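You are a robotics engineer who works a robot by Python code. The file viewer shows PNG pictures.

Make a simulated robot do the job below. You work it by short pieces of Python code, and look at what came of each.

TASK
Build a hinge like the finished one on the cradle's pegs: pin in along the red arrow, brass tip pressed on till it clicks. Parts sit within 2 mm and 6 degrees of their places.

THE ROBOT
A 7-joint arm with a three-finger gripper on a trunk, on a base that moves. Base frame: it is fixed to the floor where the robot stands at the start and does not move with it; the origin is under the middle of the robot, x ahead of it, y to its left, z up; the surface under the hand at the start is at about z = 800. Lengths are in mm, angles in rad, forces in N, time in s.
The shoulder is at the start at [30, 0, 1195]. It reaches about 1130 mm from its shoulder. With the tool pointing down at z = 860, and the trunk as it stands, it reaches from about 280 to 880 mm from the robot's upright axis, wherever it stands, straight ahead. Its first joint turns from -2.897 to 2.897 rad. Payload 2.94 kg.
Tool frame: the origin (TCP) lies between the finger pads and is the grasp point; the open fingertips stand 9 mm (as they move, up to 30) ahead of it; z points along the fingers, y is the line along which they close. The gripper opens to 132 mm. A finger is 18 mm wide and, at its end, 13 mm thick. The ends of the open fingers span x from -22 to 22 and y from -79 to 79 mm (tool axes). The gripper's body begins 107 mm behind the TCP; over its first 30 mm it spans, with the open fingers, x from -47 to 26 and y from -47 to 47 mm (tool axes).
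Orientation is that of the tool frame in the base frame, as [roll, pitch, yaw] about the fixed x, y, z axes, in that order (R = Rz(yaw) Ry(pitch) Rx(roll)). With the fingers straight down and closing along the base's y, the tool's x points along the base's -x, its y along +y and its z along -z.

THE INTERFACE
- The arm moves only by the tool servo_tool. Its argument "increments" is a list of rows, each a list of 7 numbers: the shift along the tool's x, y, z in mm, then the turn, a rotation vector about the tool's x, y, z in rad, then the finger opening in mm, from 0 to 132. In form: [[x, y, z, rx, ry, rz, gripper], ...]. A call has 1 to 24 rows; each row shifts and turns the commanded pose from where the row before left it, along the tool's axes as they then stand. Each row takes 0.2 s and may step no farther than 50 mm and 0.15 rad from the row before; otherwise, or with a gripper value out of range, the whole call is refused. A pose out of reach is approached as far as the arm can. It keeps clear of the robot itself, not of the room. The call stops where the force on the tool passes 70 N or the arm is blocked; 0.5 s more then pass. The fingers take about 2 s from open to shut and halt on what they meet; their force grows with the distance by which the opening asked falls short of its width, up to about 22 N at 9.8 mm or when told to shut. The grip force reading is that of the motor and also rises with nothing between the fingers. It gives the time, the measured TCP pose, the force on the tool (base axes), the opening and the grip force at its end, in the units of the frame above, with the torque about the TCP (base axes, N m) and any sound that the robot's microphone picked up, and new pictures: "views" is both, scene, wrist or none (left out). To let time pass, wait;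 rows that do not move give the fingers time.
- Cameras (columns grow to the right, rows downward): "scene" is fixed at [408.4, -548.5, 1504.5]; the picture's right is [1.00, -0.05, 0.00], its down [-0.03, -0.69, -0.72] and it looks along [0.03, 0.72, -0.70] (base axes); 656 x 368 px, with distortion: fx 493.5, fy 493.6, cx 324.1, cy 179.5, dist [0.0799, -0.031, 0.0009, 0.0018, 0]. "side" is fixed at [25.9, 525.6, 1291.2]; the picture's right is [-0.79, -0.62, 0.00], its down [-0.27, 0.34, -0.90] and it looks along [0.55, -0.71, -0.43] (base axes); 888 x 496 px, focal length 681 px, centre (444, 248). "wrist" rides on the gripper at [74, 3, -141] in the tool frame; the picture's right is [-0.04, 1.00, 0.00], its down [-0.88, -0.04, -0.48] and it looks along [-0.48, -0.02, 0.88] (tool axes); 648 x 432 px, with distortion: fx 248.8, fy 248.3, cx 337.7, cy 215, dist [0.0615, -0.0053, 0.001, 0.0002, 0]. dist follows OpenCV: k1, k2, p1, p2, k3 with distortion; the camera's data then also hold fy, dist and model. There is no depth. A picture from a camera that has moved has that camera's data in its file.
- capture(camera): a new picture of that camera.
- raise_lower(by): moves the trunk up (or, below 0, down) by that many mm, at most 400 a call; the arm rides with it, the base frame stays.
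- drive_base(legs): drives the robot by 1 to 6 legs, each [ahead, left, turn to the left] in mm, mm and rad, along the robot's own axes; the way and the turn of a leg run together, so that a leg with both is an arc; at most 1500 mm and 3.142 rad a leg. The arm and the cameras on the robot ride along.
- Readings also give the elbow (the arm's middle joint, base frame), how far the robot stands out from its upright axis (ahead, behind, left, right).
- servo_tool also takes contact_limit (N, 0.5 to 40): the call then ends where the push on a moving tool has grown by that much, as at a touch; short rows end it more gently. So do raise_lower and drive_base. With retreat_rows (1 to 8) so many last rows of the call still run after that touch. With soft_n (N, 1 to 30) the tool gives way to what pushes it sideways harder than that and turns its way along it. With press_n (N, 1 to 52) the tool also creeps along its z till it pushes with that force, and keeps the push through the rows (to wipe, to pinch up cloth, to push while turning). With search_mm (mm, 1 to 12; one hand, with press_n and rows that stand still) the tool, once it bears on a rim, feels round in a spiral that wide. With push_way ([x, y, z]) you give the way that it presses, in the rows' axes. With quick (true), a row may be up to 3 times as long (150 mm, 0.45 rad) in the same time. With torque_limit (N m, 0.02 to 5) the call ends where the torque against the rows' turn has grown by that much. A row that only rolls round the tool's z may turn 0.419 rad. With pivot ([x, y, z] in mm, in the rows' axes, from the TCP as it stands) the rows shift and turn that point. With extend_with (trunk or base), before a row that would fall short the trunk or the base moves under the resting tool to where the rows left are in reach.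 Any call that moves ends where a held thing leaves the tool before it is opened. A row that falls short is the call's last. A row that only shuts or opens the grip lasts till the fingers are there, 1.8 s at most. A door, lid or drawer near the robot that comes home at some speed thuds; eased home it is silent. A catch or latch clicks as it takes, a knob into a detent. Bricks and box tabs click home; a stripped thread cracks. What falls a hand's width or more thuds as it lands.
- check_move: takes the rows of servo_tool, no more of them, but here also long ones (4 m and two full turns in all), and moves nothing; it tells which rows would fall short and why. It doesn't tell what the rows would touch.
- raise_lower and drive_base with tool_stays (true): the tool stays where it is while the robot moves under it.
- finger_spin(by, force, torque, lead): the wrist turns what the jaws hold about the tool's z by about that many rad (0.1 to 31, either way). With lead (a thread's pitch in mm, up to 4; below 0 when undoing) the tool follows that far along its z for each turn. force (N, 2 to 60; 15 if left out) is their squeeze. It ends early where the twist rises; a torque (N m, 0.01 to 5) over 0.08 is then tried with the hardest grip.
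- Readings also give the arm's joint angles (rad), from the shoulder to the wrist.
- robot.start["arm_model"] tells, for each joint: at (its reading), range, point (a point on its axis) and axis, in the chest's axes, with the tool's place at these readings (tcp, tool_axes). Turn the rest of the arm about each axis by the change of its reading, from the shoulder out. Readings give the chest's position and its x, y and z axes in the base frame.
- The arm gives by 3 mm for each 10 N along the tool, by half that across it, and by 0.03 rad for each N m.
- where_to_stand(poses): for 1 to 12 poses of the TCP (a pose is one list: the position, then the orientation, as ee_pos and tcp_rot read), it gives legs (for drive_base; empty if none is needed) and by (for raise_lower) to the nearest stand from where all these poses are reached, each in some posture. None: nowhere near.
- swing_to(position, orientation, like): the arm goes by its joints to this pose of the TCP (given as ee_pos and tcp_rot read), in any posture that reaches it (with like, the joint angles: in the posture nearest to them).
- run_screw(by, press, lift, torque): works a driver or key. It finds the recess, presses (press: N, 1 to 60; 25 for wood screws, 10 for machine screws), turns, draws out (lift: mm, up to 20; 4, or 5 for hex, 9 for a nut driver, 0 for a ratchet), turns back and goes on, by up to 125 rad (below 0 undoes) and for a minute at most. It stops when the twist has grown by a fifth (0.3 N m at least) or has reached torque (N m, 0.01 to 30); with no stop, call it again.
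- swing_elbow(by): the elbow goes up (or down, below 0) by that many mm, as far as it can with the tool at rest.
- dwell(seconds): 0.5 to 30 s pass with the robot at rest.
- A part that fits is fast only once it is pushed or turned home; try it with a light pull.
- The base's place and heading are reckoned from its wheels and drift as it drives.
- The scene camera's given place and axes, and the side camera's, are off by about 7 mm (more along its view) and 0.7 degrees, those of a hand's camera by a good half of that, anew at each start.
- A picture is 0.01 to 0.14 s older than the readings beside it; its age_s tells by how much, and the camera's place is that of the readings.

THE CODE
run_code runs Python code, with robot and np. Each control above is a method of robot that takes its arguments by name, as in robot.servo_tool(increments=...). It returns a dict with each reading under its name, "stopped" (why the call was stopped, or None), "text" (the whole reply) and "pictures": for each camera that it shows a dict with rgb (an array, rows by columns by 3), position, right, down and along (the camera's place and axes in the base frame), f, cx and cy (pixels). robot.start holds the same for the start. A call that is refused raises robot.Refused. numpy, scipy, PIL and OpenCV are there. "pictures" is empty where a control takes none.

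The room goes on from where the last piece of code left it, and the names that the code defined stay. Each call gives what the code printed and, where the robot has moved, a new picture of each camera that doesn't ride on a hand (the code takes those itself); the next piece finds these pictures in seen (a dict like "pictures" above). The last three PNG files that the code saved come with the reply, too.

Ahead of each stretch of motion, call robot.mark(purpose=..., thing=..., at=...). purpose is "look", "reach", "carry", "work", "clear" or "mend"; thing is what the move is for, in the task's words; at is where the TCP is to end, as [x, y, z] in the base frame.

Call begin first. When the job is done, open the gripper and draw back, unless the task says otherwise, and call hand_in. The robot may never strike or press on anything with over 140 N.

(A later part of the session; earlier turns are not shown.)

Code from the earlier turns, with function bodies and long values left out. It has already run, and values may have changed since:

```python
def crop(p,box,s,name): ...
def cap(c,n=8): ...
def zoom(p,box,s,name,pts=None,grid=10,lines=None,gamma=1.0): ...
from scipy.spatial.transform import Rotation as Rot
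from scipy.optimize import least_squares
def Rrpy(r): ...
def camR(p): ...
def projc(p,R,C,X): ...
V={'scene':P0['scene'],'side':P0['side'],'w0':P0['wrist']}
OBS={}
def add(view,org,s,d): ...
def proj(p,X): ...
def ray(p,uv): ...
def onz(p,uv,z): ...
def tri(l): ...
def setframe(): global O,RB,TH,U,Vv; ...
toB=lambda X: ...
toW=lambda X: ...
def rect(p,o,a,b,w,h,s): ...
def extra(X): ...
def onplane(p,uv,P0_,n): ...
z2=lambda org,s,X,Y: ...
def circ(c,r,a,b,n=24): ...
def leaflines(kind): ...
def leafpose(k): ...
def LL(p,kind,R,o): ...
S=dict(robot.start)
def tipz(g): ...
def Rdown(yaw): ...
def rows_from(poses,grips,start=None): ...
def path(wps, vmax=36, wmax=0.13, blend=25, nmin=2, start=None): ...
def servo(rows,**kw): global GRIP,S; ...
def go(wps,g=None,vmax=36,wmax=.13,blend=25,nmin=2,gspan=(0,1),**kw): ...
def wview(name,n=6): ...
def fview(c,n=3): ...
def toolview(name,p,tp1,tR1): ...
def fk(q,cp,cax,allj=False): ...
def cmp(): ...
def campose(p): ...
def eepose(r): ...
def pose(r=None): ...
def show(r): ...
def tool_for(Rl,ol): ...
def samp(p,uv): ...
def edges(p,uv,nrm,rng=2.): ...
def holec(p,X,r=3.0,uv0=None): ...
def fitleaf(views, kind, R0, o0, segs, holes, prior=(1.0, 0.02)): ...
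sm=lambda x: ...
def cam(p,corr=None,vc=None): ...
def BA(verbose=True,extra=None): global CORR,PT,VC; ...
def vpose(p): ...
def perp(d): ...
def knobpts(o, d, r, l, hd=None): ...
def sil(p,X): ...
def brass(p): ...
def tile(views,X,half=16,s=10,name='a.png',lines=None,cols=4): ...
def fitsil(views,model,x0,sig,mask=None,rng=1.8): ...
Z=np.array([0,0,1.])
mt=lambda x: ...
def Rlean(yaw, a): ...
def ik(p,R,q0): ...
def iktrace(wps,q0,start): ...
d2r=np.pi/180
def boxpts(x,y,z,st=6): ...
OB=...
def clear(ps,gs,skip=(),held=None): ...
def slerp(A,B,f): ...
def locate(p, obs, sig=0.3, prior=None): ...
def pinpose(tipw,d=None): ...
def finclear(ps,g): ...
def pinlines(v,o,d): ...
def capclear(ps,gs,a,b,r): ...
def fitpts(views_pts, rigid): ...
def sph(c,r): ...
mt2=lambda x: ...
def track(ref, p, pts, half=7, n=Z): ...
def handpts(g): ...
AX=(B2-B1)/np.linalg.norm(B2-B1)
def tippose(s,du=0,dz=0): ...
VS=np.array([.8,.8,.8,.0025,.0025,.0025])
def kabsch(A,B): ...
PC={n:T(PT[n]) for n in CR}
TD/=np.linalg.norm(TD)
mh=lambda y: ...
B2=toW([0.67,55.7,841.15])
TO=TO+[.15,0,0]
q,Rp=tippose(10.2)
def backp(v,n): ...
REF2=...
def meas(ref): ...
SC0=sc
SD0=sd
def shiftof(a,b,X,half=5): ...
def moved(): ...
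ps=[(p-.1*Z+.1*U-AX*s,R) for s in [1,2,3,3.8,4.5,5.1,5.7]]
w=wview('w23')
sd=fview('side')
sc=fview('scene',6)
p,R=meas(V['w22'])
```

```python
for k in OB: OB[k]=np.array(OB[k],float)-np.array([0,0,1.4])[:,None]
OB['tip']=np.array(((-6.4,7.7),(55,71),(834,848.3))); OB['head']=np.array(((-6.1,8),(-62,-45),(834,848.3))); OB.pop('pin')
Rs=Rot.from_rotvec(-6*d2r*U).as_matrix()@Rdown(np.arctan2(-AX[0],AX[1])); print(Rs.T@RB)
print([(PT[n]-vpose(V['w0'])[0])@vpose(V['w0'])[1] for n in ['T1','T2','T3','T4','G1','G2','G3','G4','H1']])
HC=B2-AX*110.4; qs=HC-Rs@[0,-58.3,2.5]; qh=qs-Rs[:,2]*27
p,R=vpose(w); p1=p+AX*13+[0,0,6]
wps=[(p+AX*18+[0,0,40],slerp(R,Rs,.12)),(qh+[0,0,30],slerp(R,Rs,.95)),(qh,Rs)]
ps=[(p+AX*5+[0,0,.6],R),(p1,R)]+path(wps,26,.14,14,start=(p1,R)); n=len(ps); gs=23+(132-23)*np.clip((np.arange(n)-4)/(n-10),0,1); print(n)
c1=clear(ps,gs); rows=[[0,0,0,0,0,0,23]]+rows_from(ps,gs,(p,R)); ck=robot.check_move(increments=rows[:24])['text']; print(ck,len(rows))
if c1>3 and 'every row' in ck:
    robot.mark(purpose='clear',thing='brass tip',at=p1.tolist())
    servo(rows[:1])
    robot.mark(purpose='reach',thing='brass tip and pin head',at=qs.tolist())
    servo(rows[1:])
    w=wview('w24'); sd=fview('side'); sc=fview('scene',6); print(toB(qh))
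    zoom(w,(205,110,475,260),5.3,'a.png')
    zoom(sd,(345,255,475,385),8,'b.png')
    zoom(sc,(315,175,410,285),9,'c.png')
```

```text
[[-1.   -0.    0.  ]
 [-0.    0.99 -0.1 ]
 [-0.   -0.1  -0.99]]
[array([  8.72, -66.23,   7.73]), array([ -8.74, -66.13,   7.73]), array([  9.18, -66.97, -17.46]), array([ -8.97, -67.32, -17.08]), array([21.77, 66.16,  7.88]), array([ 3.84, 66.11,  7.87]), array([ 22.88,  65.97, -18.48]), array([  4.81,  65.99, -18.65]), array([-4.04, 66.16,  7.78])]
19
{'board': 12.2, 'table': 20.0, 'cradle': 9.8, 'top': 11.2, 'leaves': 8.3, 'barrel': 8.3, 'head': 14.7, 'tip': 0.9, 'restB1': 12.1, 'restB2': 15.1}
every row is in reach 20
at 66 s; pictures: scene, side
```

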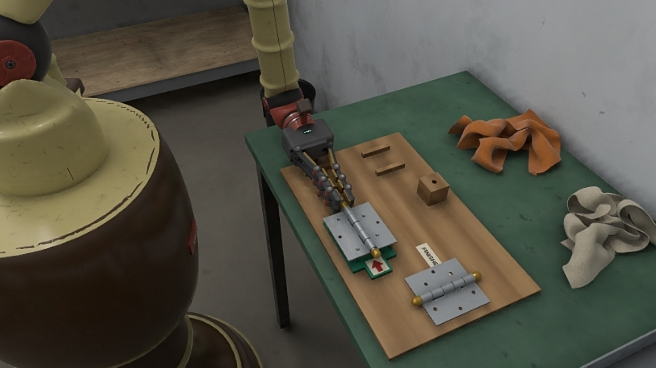

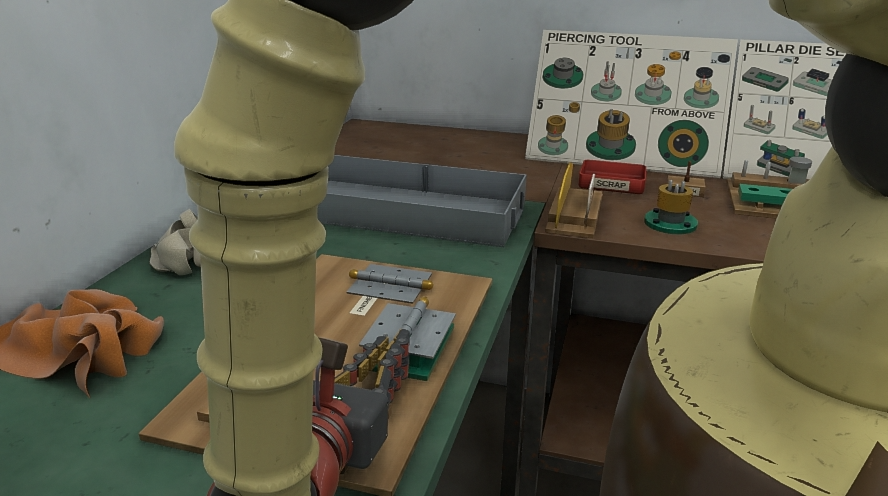

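```python
qh=qs-Rs[:,2]*31
wps=[(p+AX*18+[0,0,40],slerp(R,Rs,.12)),(qh+[0,0,28],slerp(R,Rs,.95)),(qh,Rs)]
ps=[(p+AX*5+[0,0,.6],R),(p1,R)]+path(wps,26,.14,14,start=(p1,R)); n=len(ps); gs=23+(132-23)*np.clip((np.arange(n)-3)/(n-8),0,1); print(n)
c1=clear(ps,gs); rows=[[0,0,0,0,0,0,23]]+rows_from(ps,gs,(p,R)); ck=robot.check_move(increments=rows[:24])['text']; print(ck,len(rows))
if c1>3 and 'every row' in ck:
    robot.mark(purpose='clear',thing='brass tip',at=p1.tolist())
    servo(rows[:1])
    robot.mark(purpose='reach',thing='brass tip and pin head',at=qs.tolist())
    servo(rows[1:])
    w=wview('w24'); sd=fview('side'); sc=fview('scene',6); print(toB(qh))
    zoom(w,(205,110,475,260),5.3,'a.png')
    zoom(sd,(345,255,475,385),8,'b.png')
    zoom(sc,(315,175,410,285),9,'c.png')
```

```text
19
{'board': 12.2, 'table': 20.0, 'cradle': 9.8, 'top': 11.2, 'leaves': 8.3, 'barrel': 8.3, 'head': 18.6, 'tip': 4.4, 'restB1': 12.1, 'restB2': 15.1}
every row is in reach 20
t 66.7 stop None posB [  2.05  86.32 850.83] F_B [1.01 0.35 0.  ] T_B [ 0.02 -0.01  0.01] gap 23.0 grip 0.1 q [-0.749, 0.745, 0.918, 1.393, -1.201, 1.471, -0.072] {'mean force': [-0.34, 0.77, -0.45]}
t 71.0 stop None posB [  1.14   5.5  869.57] F_B [-0.36 -0.61 -0.1 ] T_B [0.   0.03 0.01] gap 131.4 grip 0.0 q [-0.028, 0.131, 0.88, 1.714, -0.276, 0.384, -0.106] {}
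[  0.8    6.78 868.37]
at 71 s; pictures: scene, side, a.png, b.png, c.png
```

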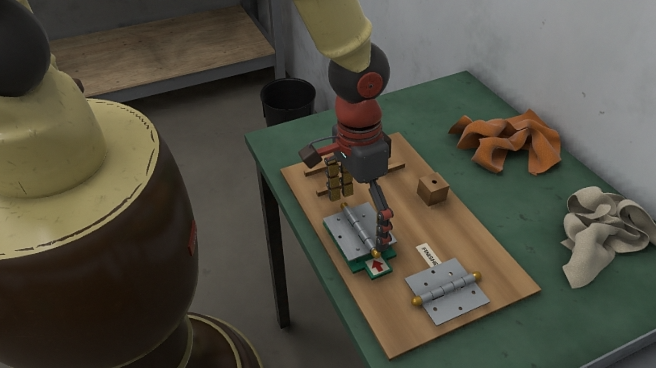

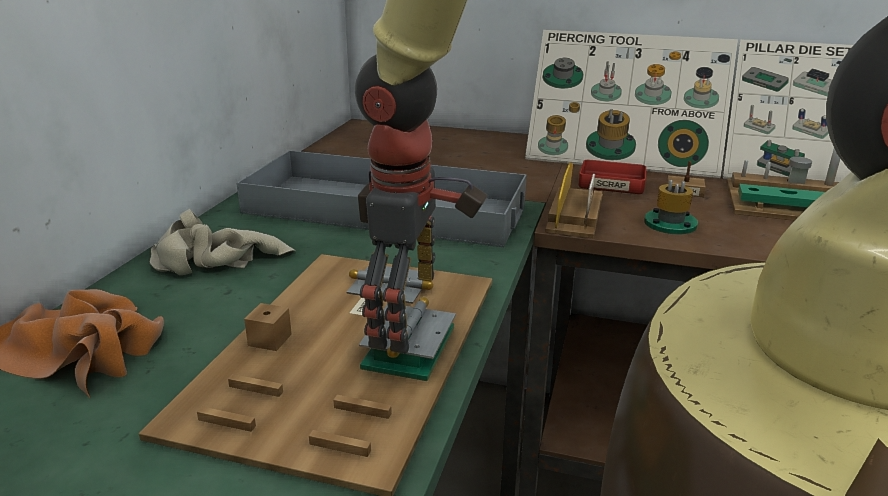

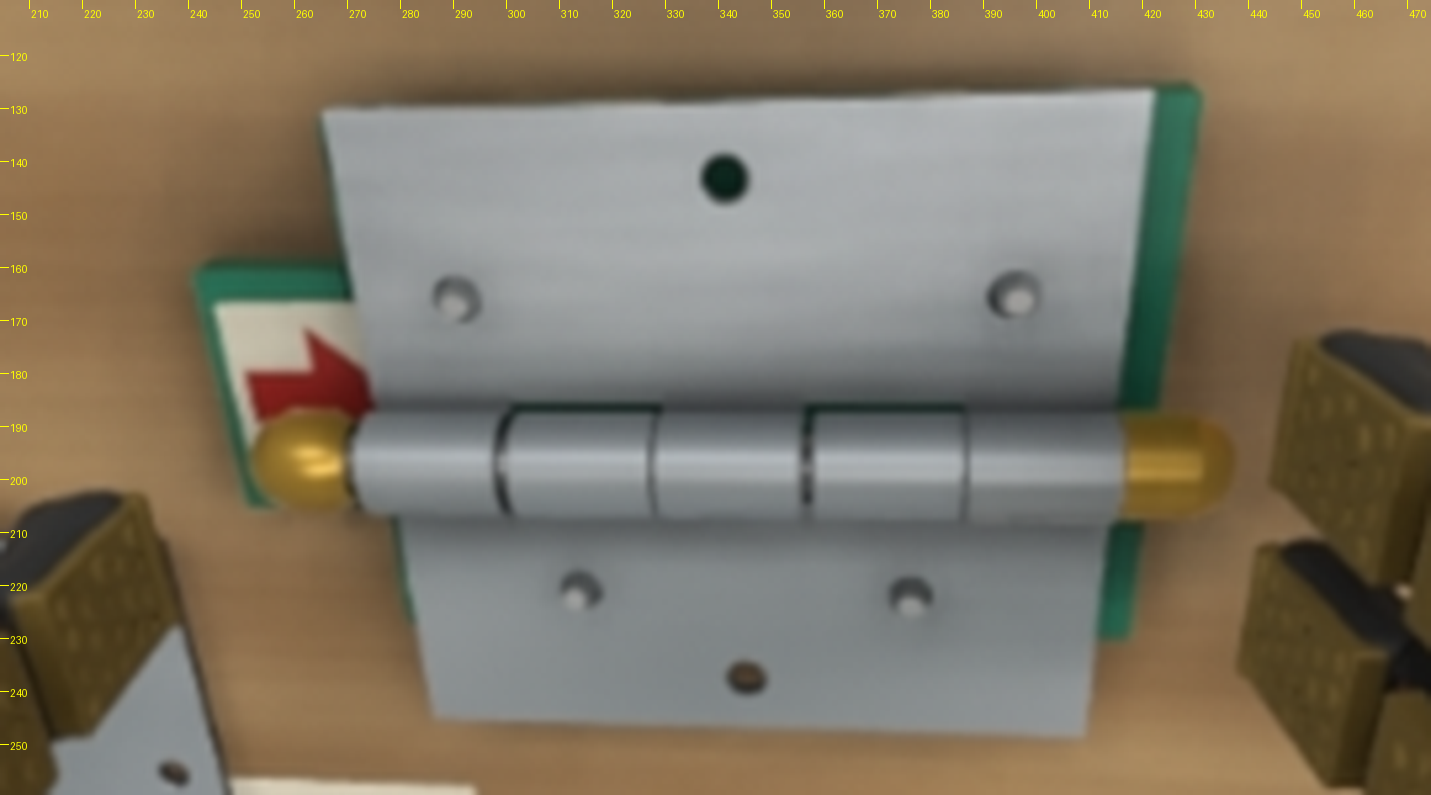

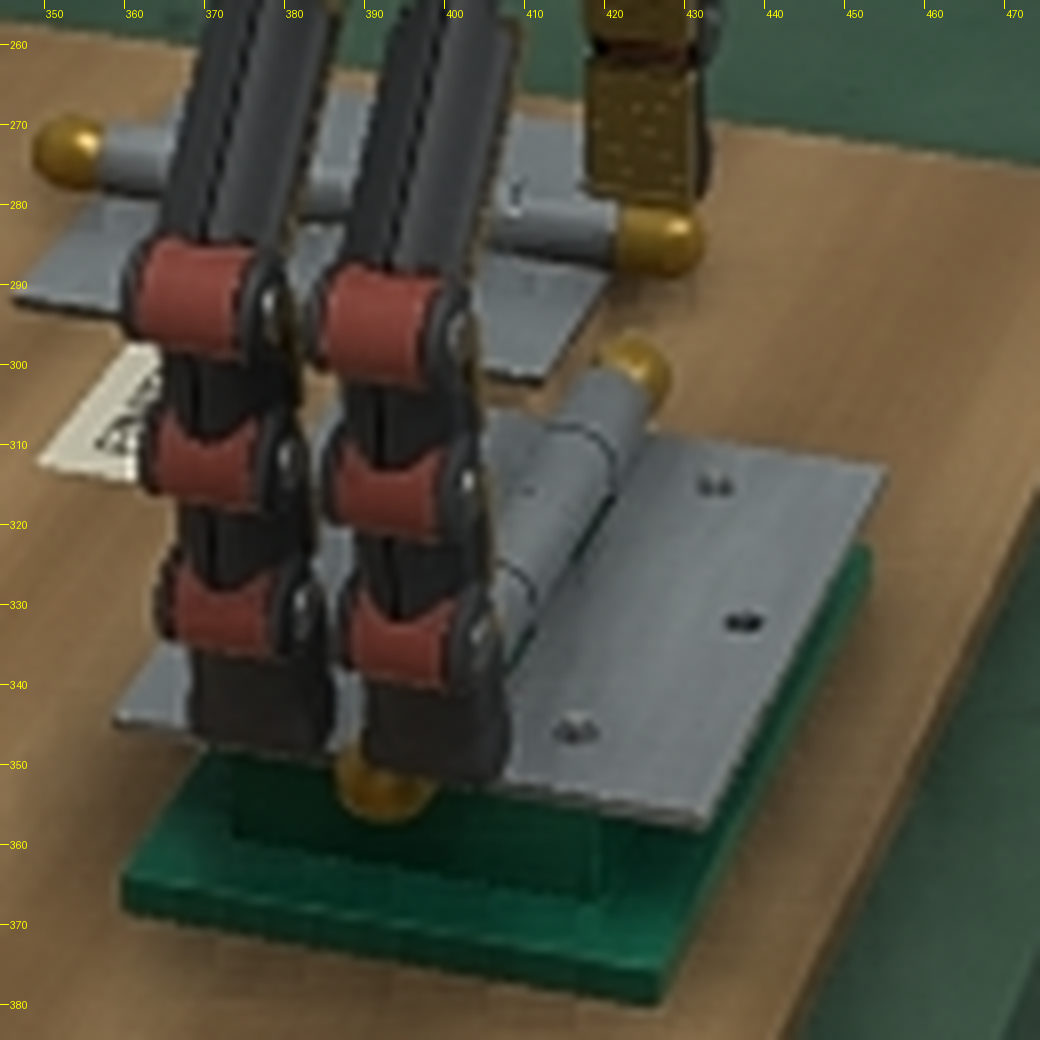

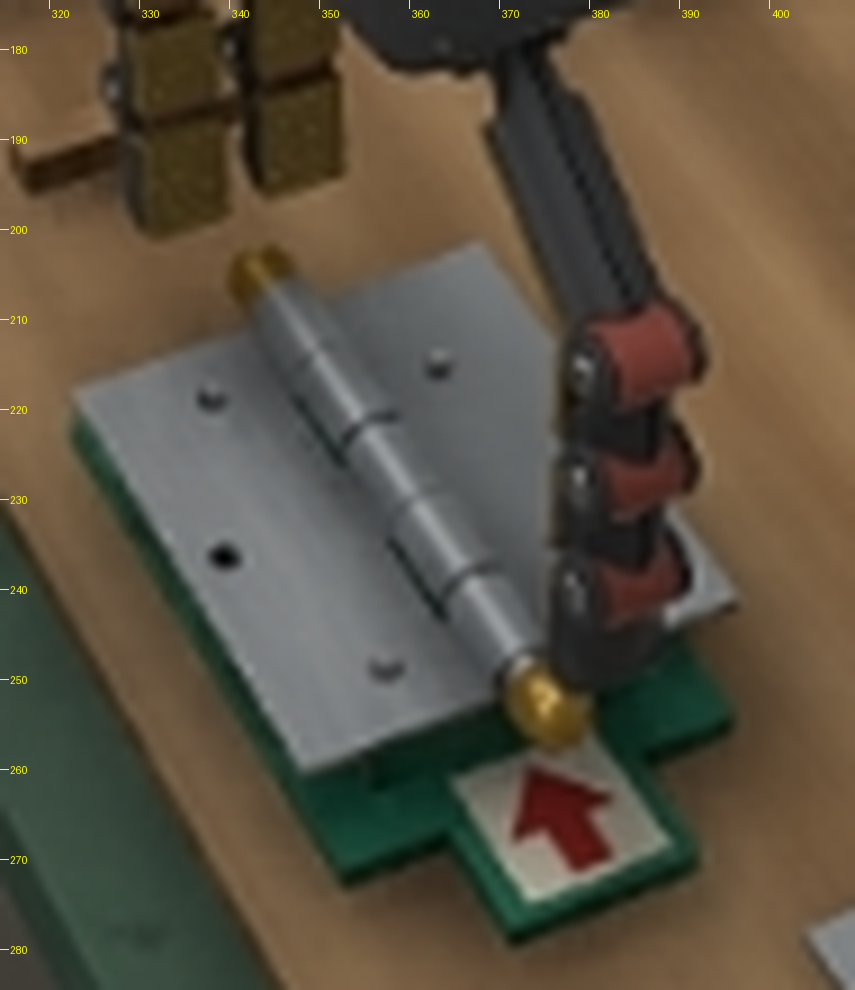

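```python
PN={n:PT[n]-(.55*AX if n[1]=='A' else 0) for n in ['NAh','NBh','NA1','NA2','NB2']}
obs=[(X,holec(w,X)[0]) for X in [PN['NAh'],PN['NBh'],PT['Fh1']]]+[(PN[n],z2((205,110),5.3,*xy)) for n,xy in dict(NA1=(322,109),NA2=(1154,90),NB2=(1085,738)).items()]+[(PC[n],z2((205,110),5.3,*xy)) for n,xy in dict(qA1=(453,305),qA2=(1018,299),qB1=(575,599),qB2=(911,603),HB1=(433,717)).items()]
locate(w,obs,prior=VS*1.3); p,R=vpose(w); print(toB(p),np.degrees(Rot.from_matrix(R@Rs.T).as_rotvec())@RB)
def fitend(v,c0,sgn):
    c=c0.copy(); r=7.
    e=proj(v,c+sgn*AX)[0]-proj(v,c)[0]; a0=np.arctan2(e[1],e[0]); ang=a0+np.linspace(-1.45,1.45,21); N=np.c_[np.cos(ang),np.sin(ang)]
    U3=sph(np.zeros(3),1); B={'f32':np.repeat(brass(v)[...,None]*255,3,2)}
    for it in range(4):
        uv=proj(v,c+r*U3); k=(uv@N.T).argmax(0); d,g=edges(B,uv[k],N,2); h=(uv[k]*N).sum(1)+d; ok=g>2
        s=least_squares(lambda x:np.r_[((proj(v,c0+x[0]*U+x[1]*Vv+x[2]*U3)@N.T).max(0)-h)[ok],(x[2]-6.9)*1],[0,0,7],loss='soft_l1',f_scale=.3); c=c0+s.x[0]*U+s.x[1]*Vv; r=s.x[2]
    print('centre',toB(c),'r',round(r,2),'end v',round(toB(c)[1]+sgn*r,2),'rms',np.sqrt(np.mean(s.fun**2)).round(2)); return c,r
hc,hr=fitend(w,toW([.9,-54.5,841.2]),-1); tc,tr=fitend(w,toW([.6,63.8,841.2]),1)
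print('in tool',(hc-p)@R,(tc-p)@R,'length',np.linalg.norm(hc-tc)+hr+tr)
zoom(w,(240,175,290,220),16,'a.png',lines=[sil(w,sph(hc,hr))],grid=5); zoom(w,(400,175,450,220),16,'b.png',lines=[sil(w,sph(tc,tr))],grid=5)
ax0=(PT['Fc1']+PT['Fc4'])/2+[0,0,4]; ax1=(PT['Fc2']+PT['Fc3'])/2+[0,0,4]
sv=AX; AX=U
for k in ['w1','w20']:
    a,ra=fitend(V[k],ax0-8.7*U,-1); b,rb=fitend(V[k],ax1+8*U,1); print(k,'finished length',np.linalg.norm(a-b)+ra+rb)
AX=sv
```

```text
locate [-0.17  0.07  0.59] [-4.04  1.59  4.21] res [0.43 0.68 0.37 0.56 0.77 0.61 0.69 0.8  0.63 0.9  0.7 ]
[  0.83   5.33 870.12] [-0.72  0.07  0.07]
centre [  0.58 -54.18 841.2 ] r 7.17 end v -61.36 rms 0.32
centre [  0.34  63.14 841.2 ] r 6.28 end v 69.42 rms 0.2
in tool [  0.43 -55.71  35.69] [ 0.23 60.81 21.96] length 130.77723699450337
centre [  21.3  -144.31  815.36] r 6.6 end v -150.91 rms 0.16
centre [ 138.14 -144.58  815.57] r 6.44 end v -138.15 rms 0.21
w1 finished length 129.87477749688912
centre [  21.72 -145.96  815.36] r 6.93 end v -152.89 rms 0.15
centre [ 137.54 -143.53  815.57] r 6.09 end v -137.44 rms 0.21
w20 finished length 128.86738178289474
at 71 s; pictures: a.png, b.png
```

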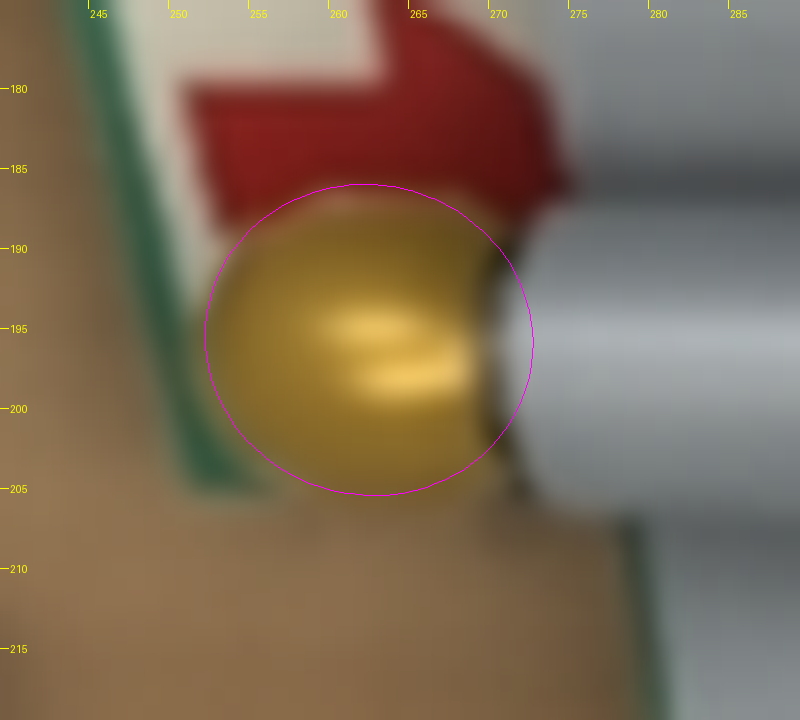

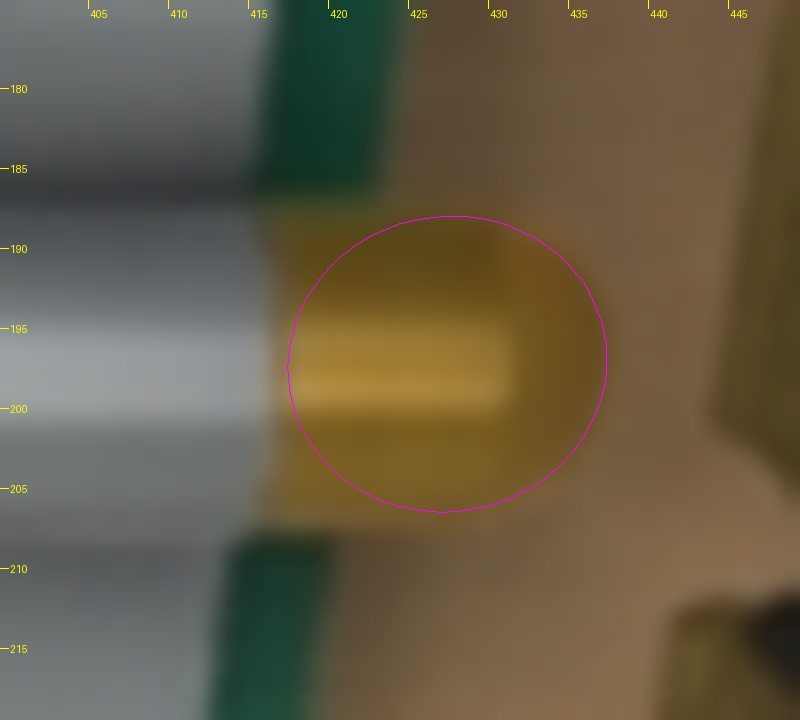

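```python
ds=[3.5,8,12.5,16.5,20,23,25.5,28,30.3,32.3]; ys=[2.2,3.4,3.4,3.0,2.2,1.9,1.9,1.9,1.9,1.9]
ps=[(p+R@[.25,y,d],R) for y,d in zip(ys,ds)]
robot.mark(purpose='reach',thing='brass tip and pin head',at=ps[-1][0].tolist())
servo(rows_from(ps,[132]*len(ps),(p,R)),contact_limit=3)
SC1,SD1=sc,sd
w=wview('w25'); sd=fview('side'); sc=fview('scene',6)
REF3=[o[0] for o in obs]
locate(w,track(V['w24'],w,REF3,half=5),sig=.2,prior=VS*1.3); p,R=vpose(w); print('in tool',(hc-p)@R,(tc-p)@R)
zoom(w,(190,100,490,260),4.8,'a.png',lines=[sil(w,sph(hc,7)),sil(w,sph(tc,7))])
zoom(sd,(345,265,475,395),8,'b.png')
zoom(sc,(315,175,410,285),9,'c.png')
```

```text
t 73.5 stop None posB [  1.66   3.98 836.59] F_B [-0.63  0.04 -0.3 ] T_B [-0.01 -0.01  0.04] gap 131.4 grip 0.1 q [-0.023, 0.192, 0.913, 1.674, -0.293, 0.332, -0.091] {}
locate [-0.32  0.08  0.38] [-2.92  1.98  4.37] res [0.14 0.13 0.54 0.17 0.22 0.35 0.08 0.27 0.26 0.34]
in tool [  0.76 -58.29   1.92] [  0.6   58.36 -10.62]
at 74 s; pictures: scene, side, a.png, b.png, c.png
```

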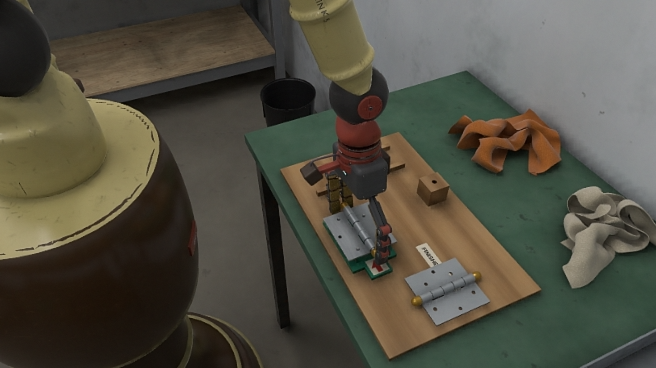

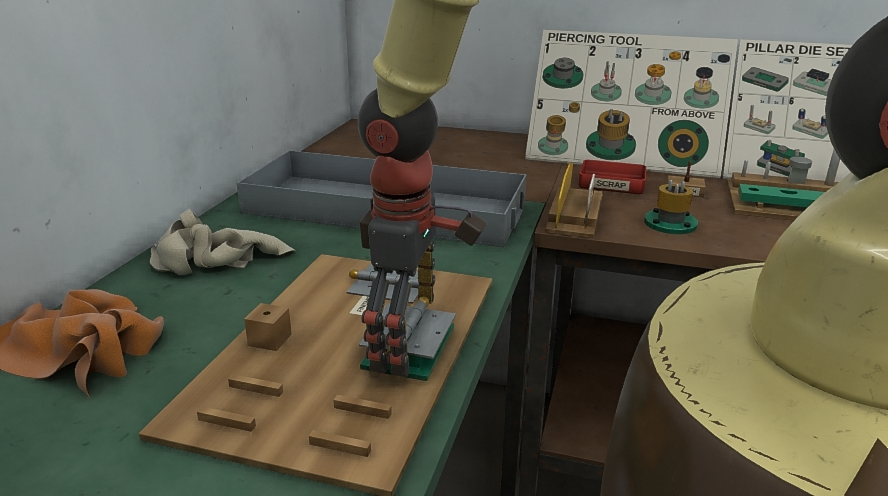

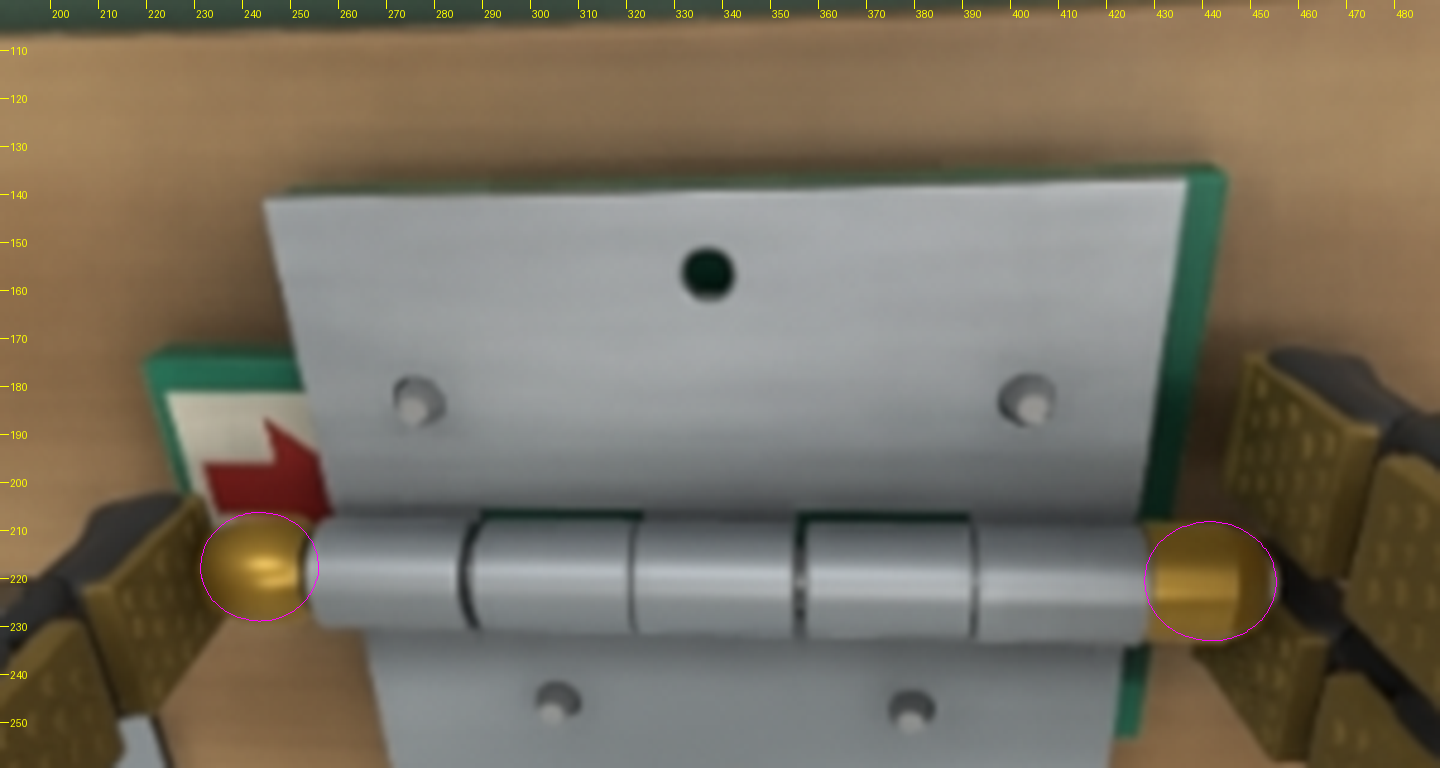

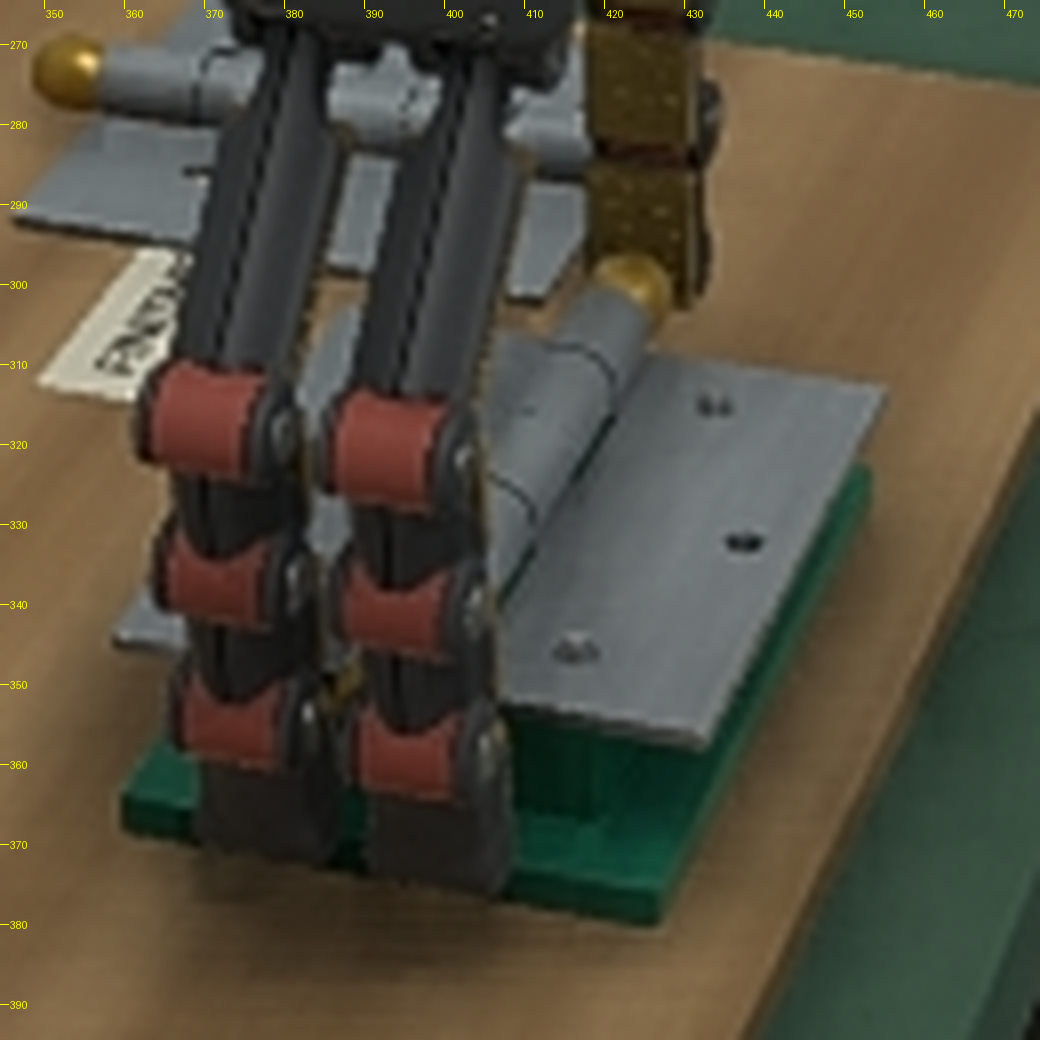

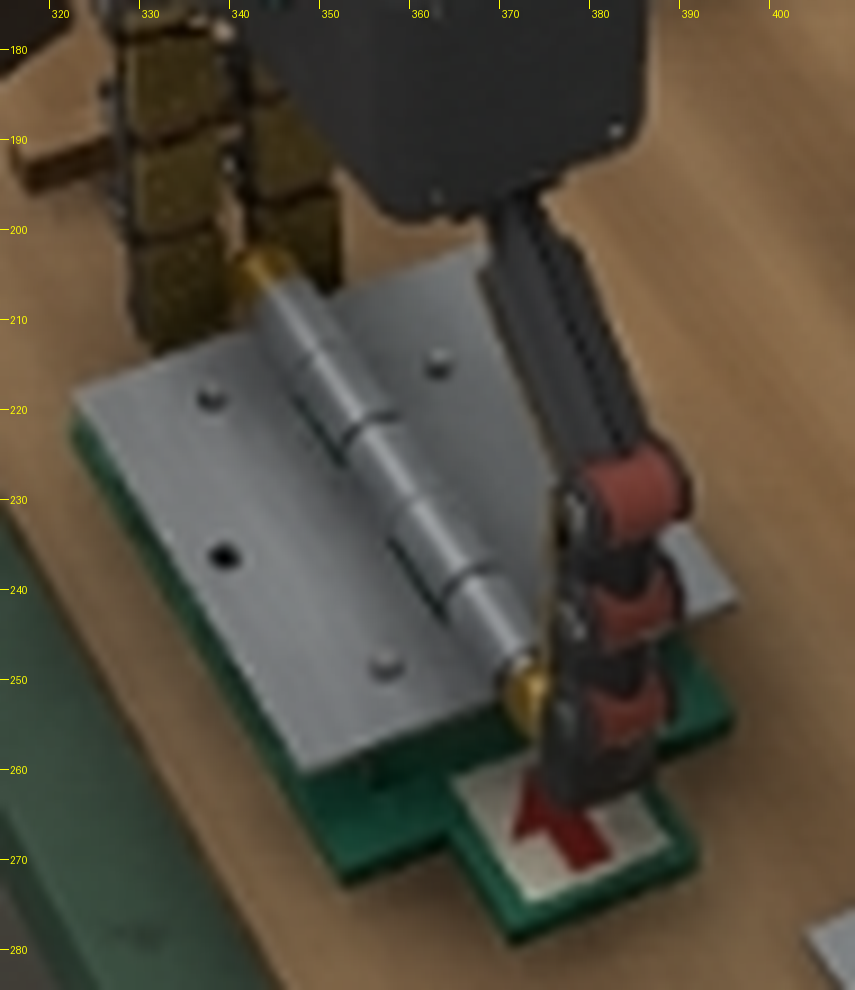

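```python
robot.mark(purpose='work',thing='brass tip',at=(p-R[:,2]*1.5).tolist())
servo([[.6,0,-.7,0,0,0,128],[0,0,-.8,0,0,0,116],[0,0,0,0,0,0,116],[0,0,0,0,0,0,116],[0,0,0,0,0,0,116]]); print(S['text'])
w=wview('w26'); sd=fview('side'); sc=fview('scene',6)
locate(w,track(V['w25'],w,REF3,half=5),sig=.2,prior=VS*1.3); p,R=vpose(w); print('in tool',(hc-p)@R,(tc-p)@R)
zoom(w,(190,100,490,260),4.8,'a.png',lines=[sil(w,sph(hc,7)),sil(w,sph(tc,7))])
zoom(sd,(345,265,475,395),8,'b.png')
zoom(sc,(315,175,410,285),9,'c.png')
```

```text
t 79.5 stop None posB [ -0.18   3.94 839.27] F_B [0.19 1.   2.1 ] T_B [-0.03 -0.01 -0.02] gap 127.4 grip 21.8 q [-0.023, 0.187, 0.911, 1.676, -0.297, 0.337, -0.087] {'mean force': [0.45, 0.17, 2.68], 'heard': 'snap'}
time: 79.5
ee_pos: [491.6, -14.9, 840.3]
tcp_rot: [-3.036, 0.004, -2.753]
wrist_force: [-0.2, 1.0, 2.1]
mean force: [0.45, 0.17, 2.68]
ft_torque: [-0.02, -0.02, -0.02]
finger_gap: 127.4
grip_force: 21.8
joint angles: [-0.023, 0.187, 0.911, 1.676, -0.297, 0.337, -0.087]
elbow: [290.2, 7.4, 1481.0]
joints allow a turn about the tool's z of: [3.142, -3.142]
trunk travel left (down, up): [-259.0, 281.0]
robot x, y, heading: [-1.1, 0.7, 0.002]
stands out: [541.0, 270.0, 272.0, 270.0]
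chest position: [4.6, 1.2, 1193.7]
chest axes: [[1.0, 0.0, -0.004], [0.0, 1.0, -0.001], [0.004, 0.001, 1.0]]
heard: snap
locate [1.06 0.03 0.12] [-3.24  1.94  3.2 ] res [0.09 0.03 0.26 0.07 0.26 0.15 0.07 0.05 0.04 0.25]
in tool [  0.31 -57.8    4.43] [ 0.11 58.83 -8.35]
at 81 s; pictures: scene, side, a.png, b.png, c.png
```

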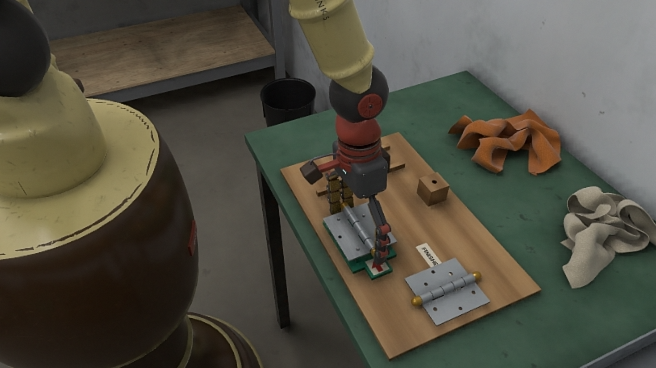

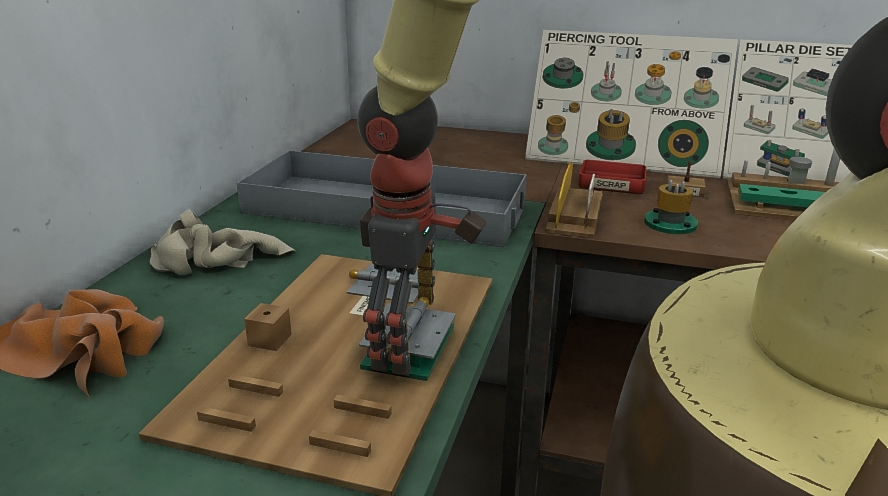

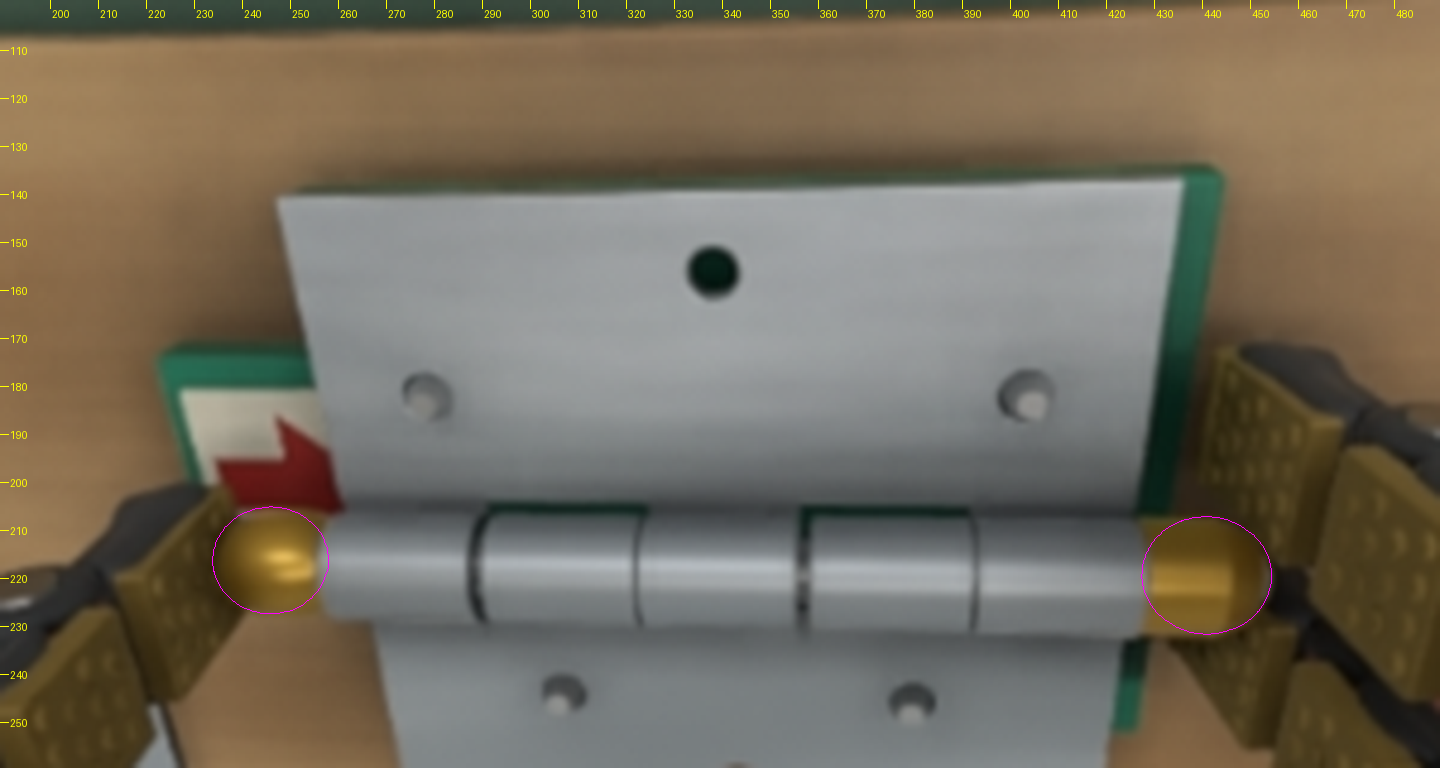

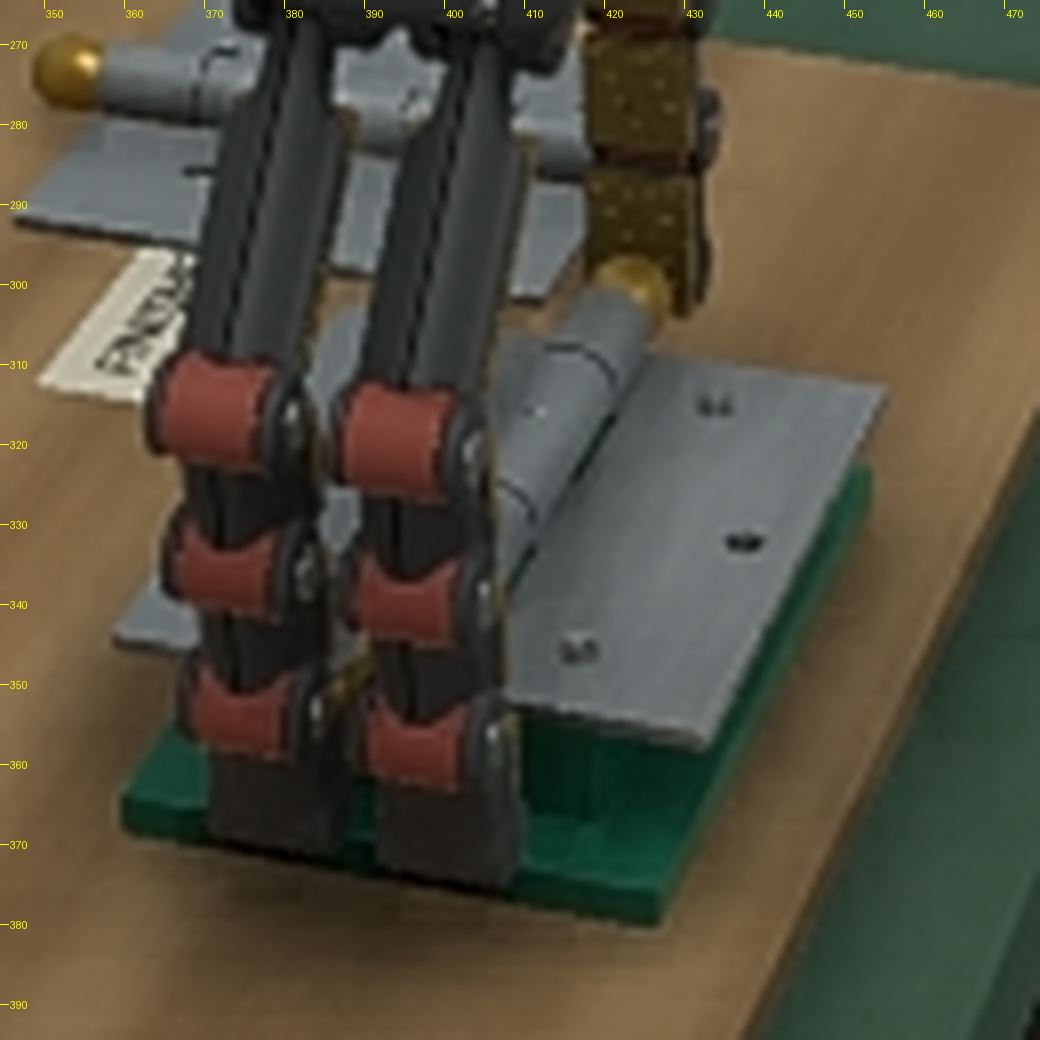

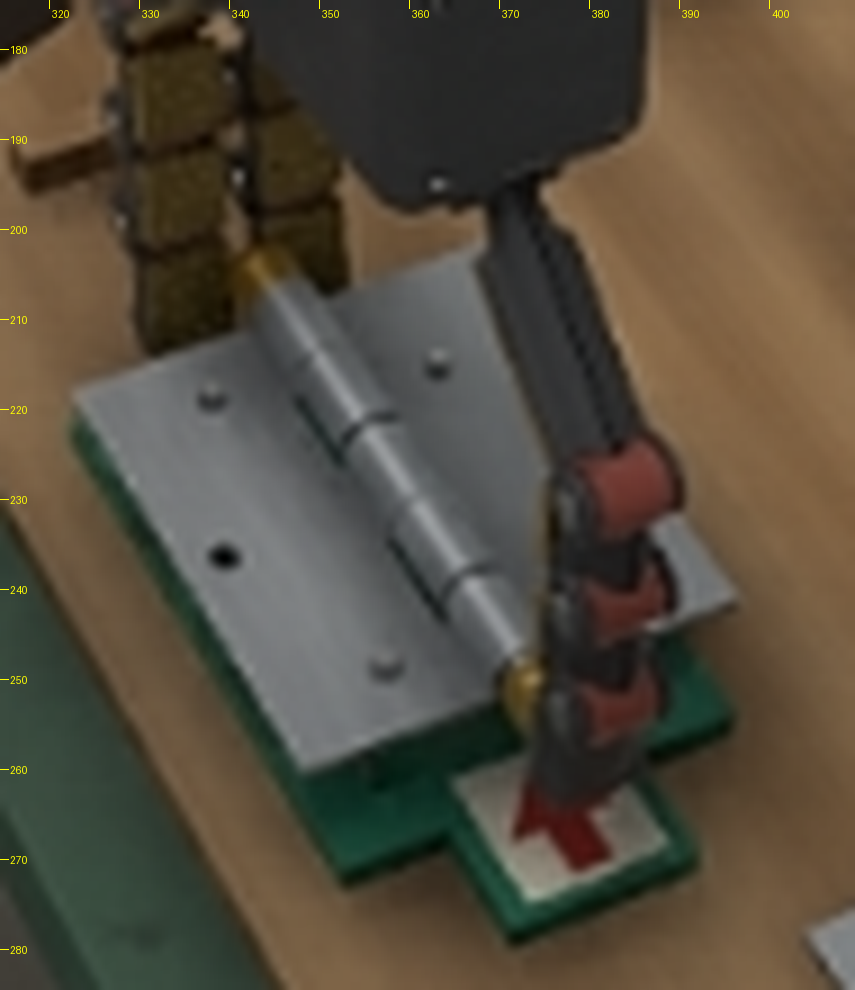

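```python
Rq=Rlean(np.arctan2(-AX[0],AX[1])+np.pi/2,55*d2r); GP=np.array([-6.5,0,23.5]); tcw=toW([.45,63.0,841.2])
qq=tcw-Rq@GP; qh=qq-Rq[:,2]*16
p1=p-R[:,2]*26+R[:,1]*.3
wps=[(p-R[:,2]*56,slerp(R,Rq,.03)),(qh-Rq[:,2]*12+[0,0,26],slerp(R,Rq,.95)),(qh,Rq)]
ps=[(p-R[:,2]*5,R),(p-R[:,2]*14,R),(p1,R)]+path(wps,26,.14,14,start=(p1,R))[1:]; n=len(ps); gs=132+(24-132)*np.clip((np.arange(n)-4)/(n-8),0,1); print(n)
c1=clear(ps[3:],gs[3:]); clear(ps[3:],np.r_[132,132,132,gs][3:]); rows=rows_from(ps,gs,(p,R)); ck=robot.check_move(increments=rows)['text']; print(ck)
if c1>3 and 'every row' in ck:
    robot.mark(purpose='clear',thing='hinge',at=p1.tolist())
    servo([[0,0,0,0,0,0,132]])
    if S['finger_gap']>130.5:
        robot.mark(purpose='reach',thing='brass tip',at=qq.tolist())
        servo(rows)
        w=wview('w27'); sd=fview('side'); sc=fview('scene',6); print(toB(qh))
        zoom(w,(220,70,450,250),6,'a.png',lines=[sil(w,sph(tcw,7))],pts=proj(w,np.array(REF3)))
        zoom(sc,(315,175,410,285),9,'c.png')
```

```text
18
{'board': 26.2, 'table': 34.0, 'cradle': 23.2, 'top': 21.9, 'leaves': 18.1, 'barrel': 12.9, 'tip': 4.7, 'restB1': 37.2}
{'board': 26.2, 'table': 34.0, 'cradle': 23.2, 'top': 21.9, 'leaves': 18.1, 'barrel': 12.9, 'tip': 4.7, 'restB1': 37.2}
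every row is in reach
t 84.0 stop None posB [ -0.93   2.81 837.23] F_B [-0.72  0.08  0.9 ] T_B [-0.02 -0.01  0.01] gap 131.9 grip 0.2 q [-0.023, 0.188, 0.911, 1.676, -0.298, 0.337, -0.086] {'mean force': [0.21, 0.15, 1.73]}
t 88.1 stop None posB [ -0.37  92.55 866.85] F_B [ 0.48 -0.41 -0.5 ] T_B [ 0.04 -0.02  0.01] gap 24.1 grip 0.1 q [-0.661, 0.36, 0.942, 1.632, -1.176, 1.018, -0.225] {}
[  0.38  91.63 869.18]
at 88 s; pictures: scene, side, a.png, c.png
```

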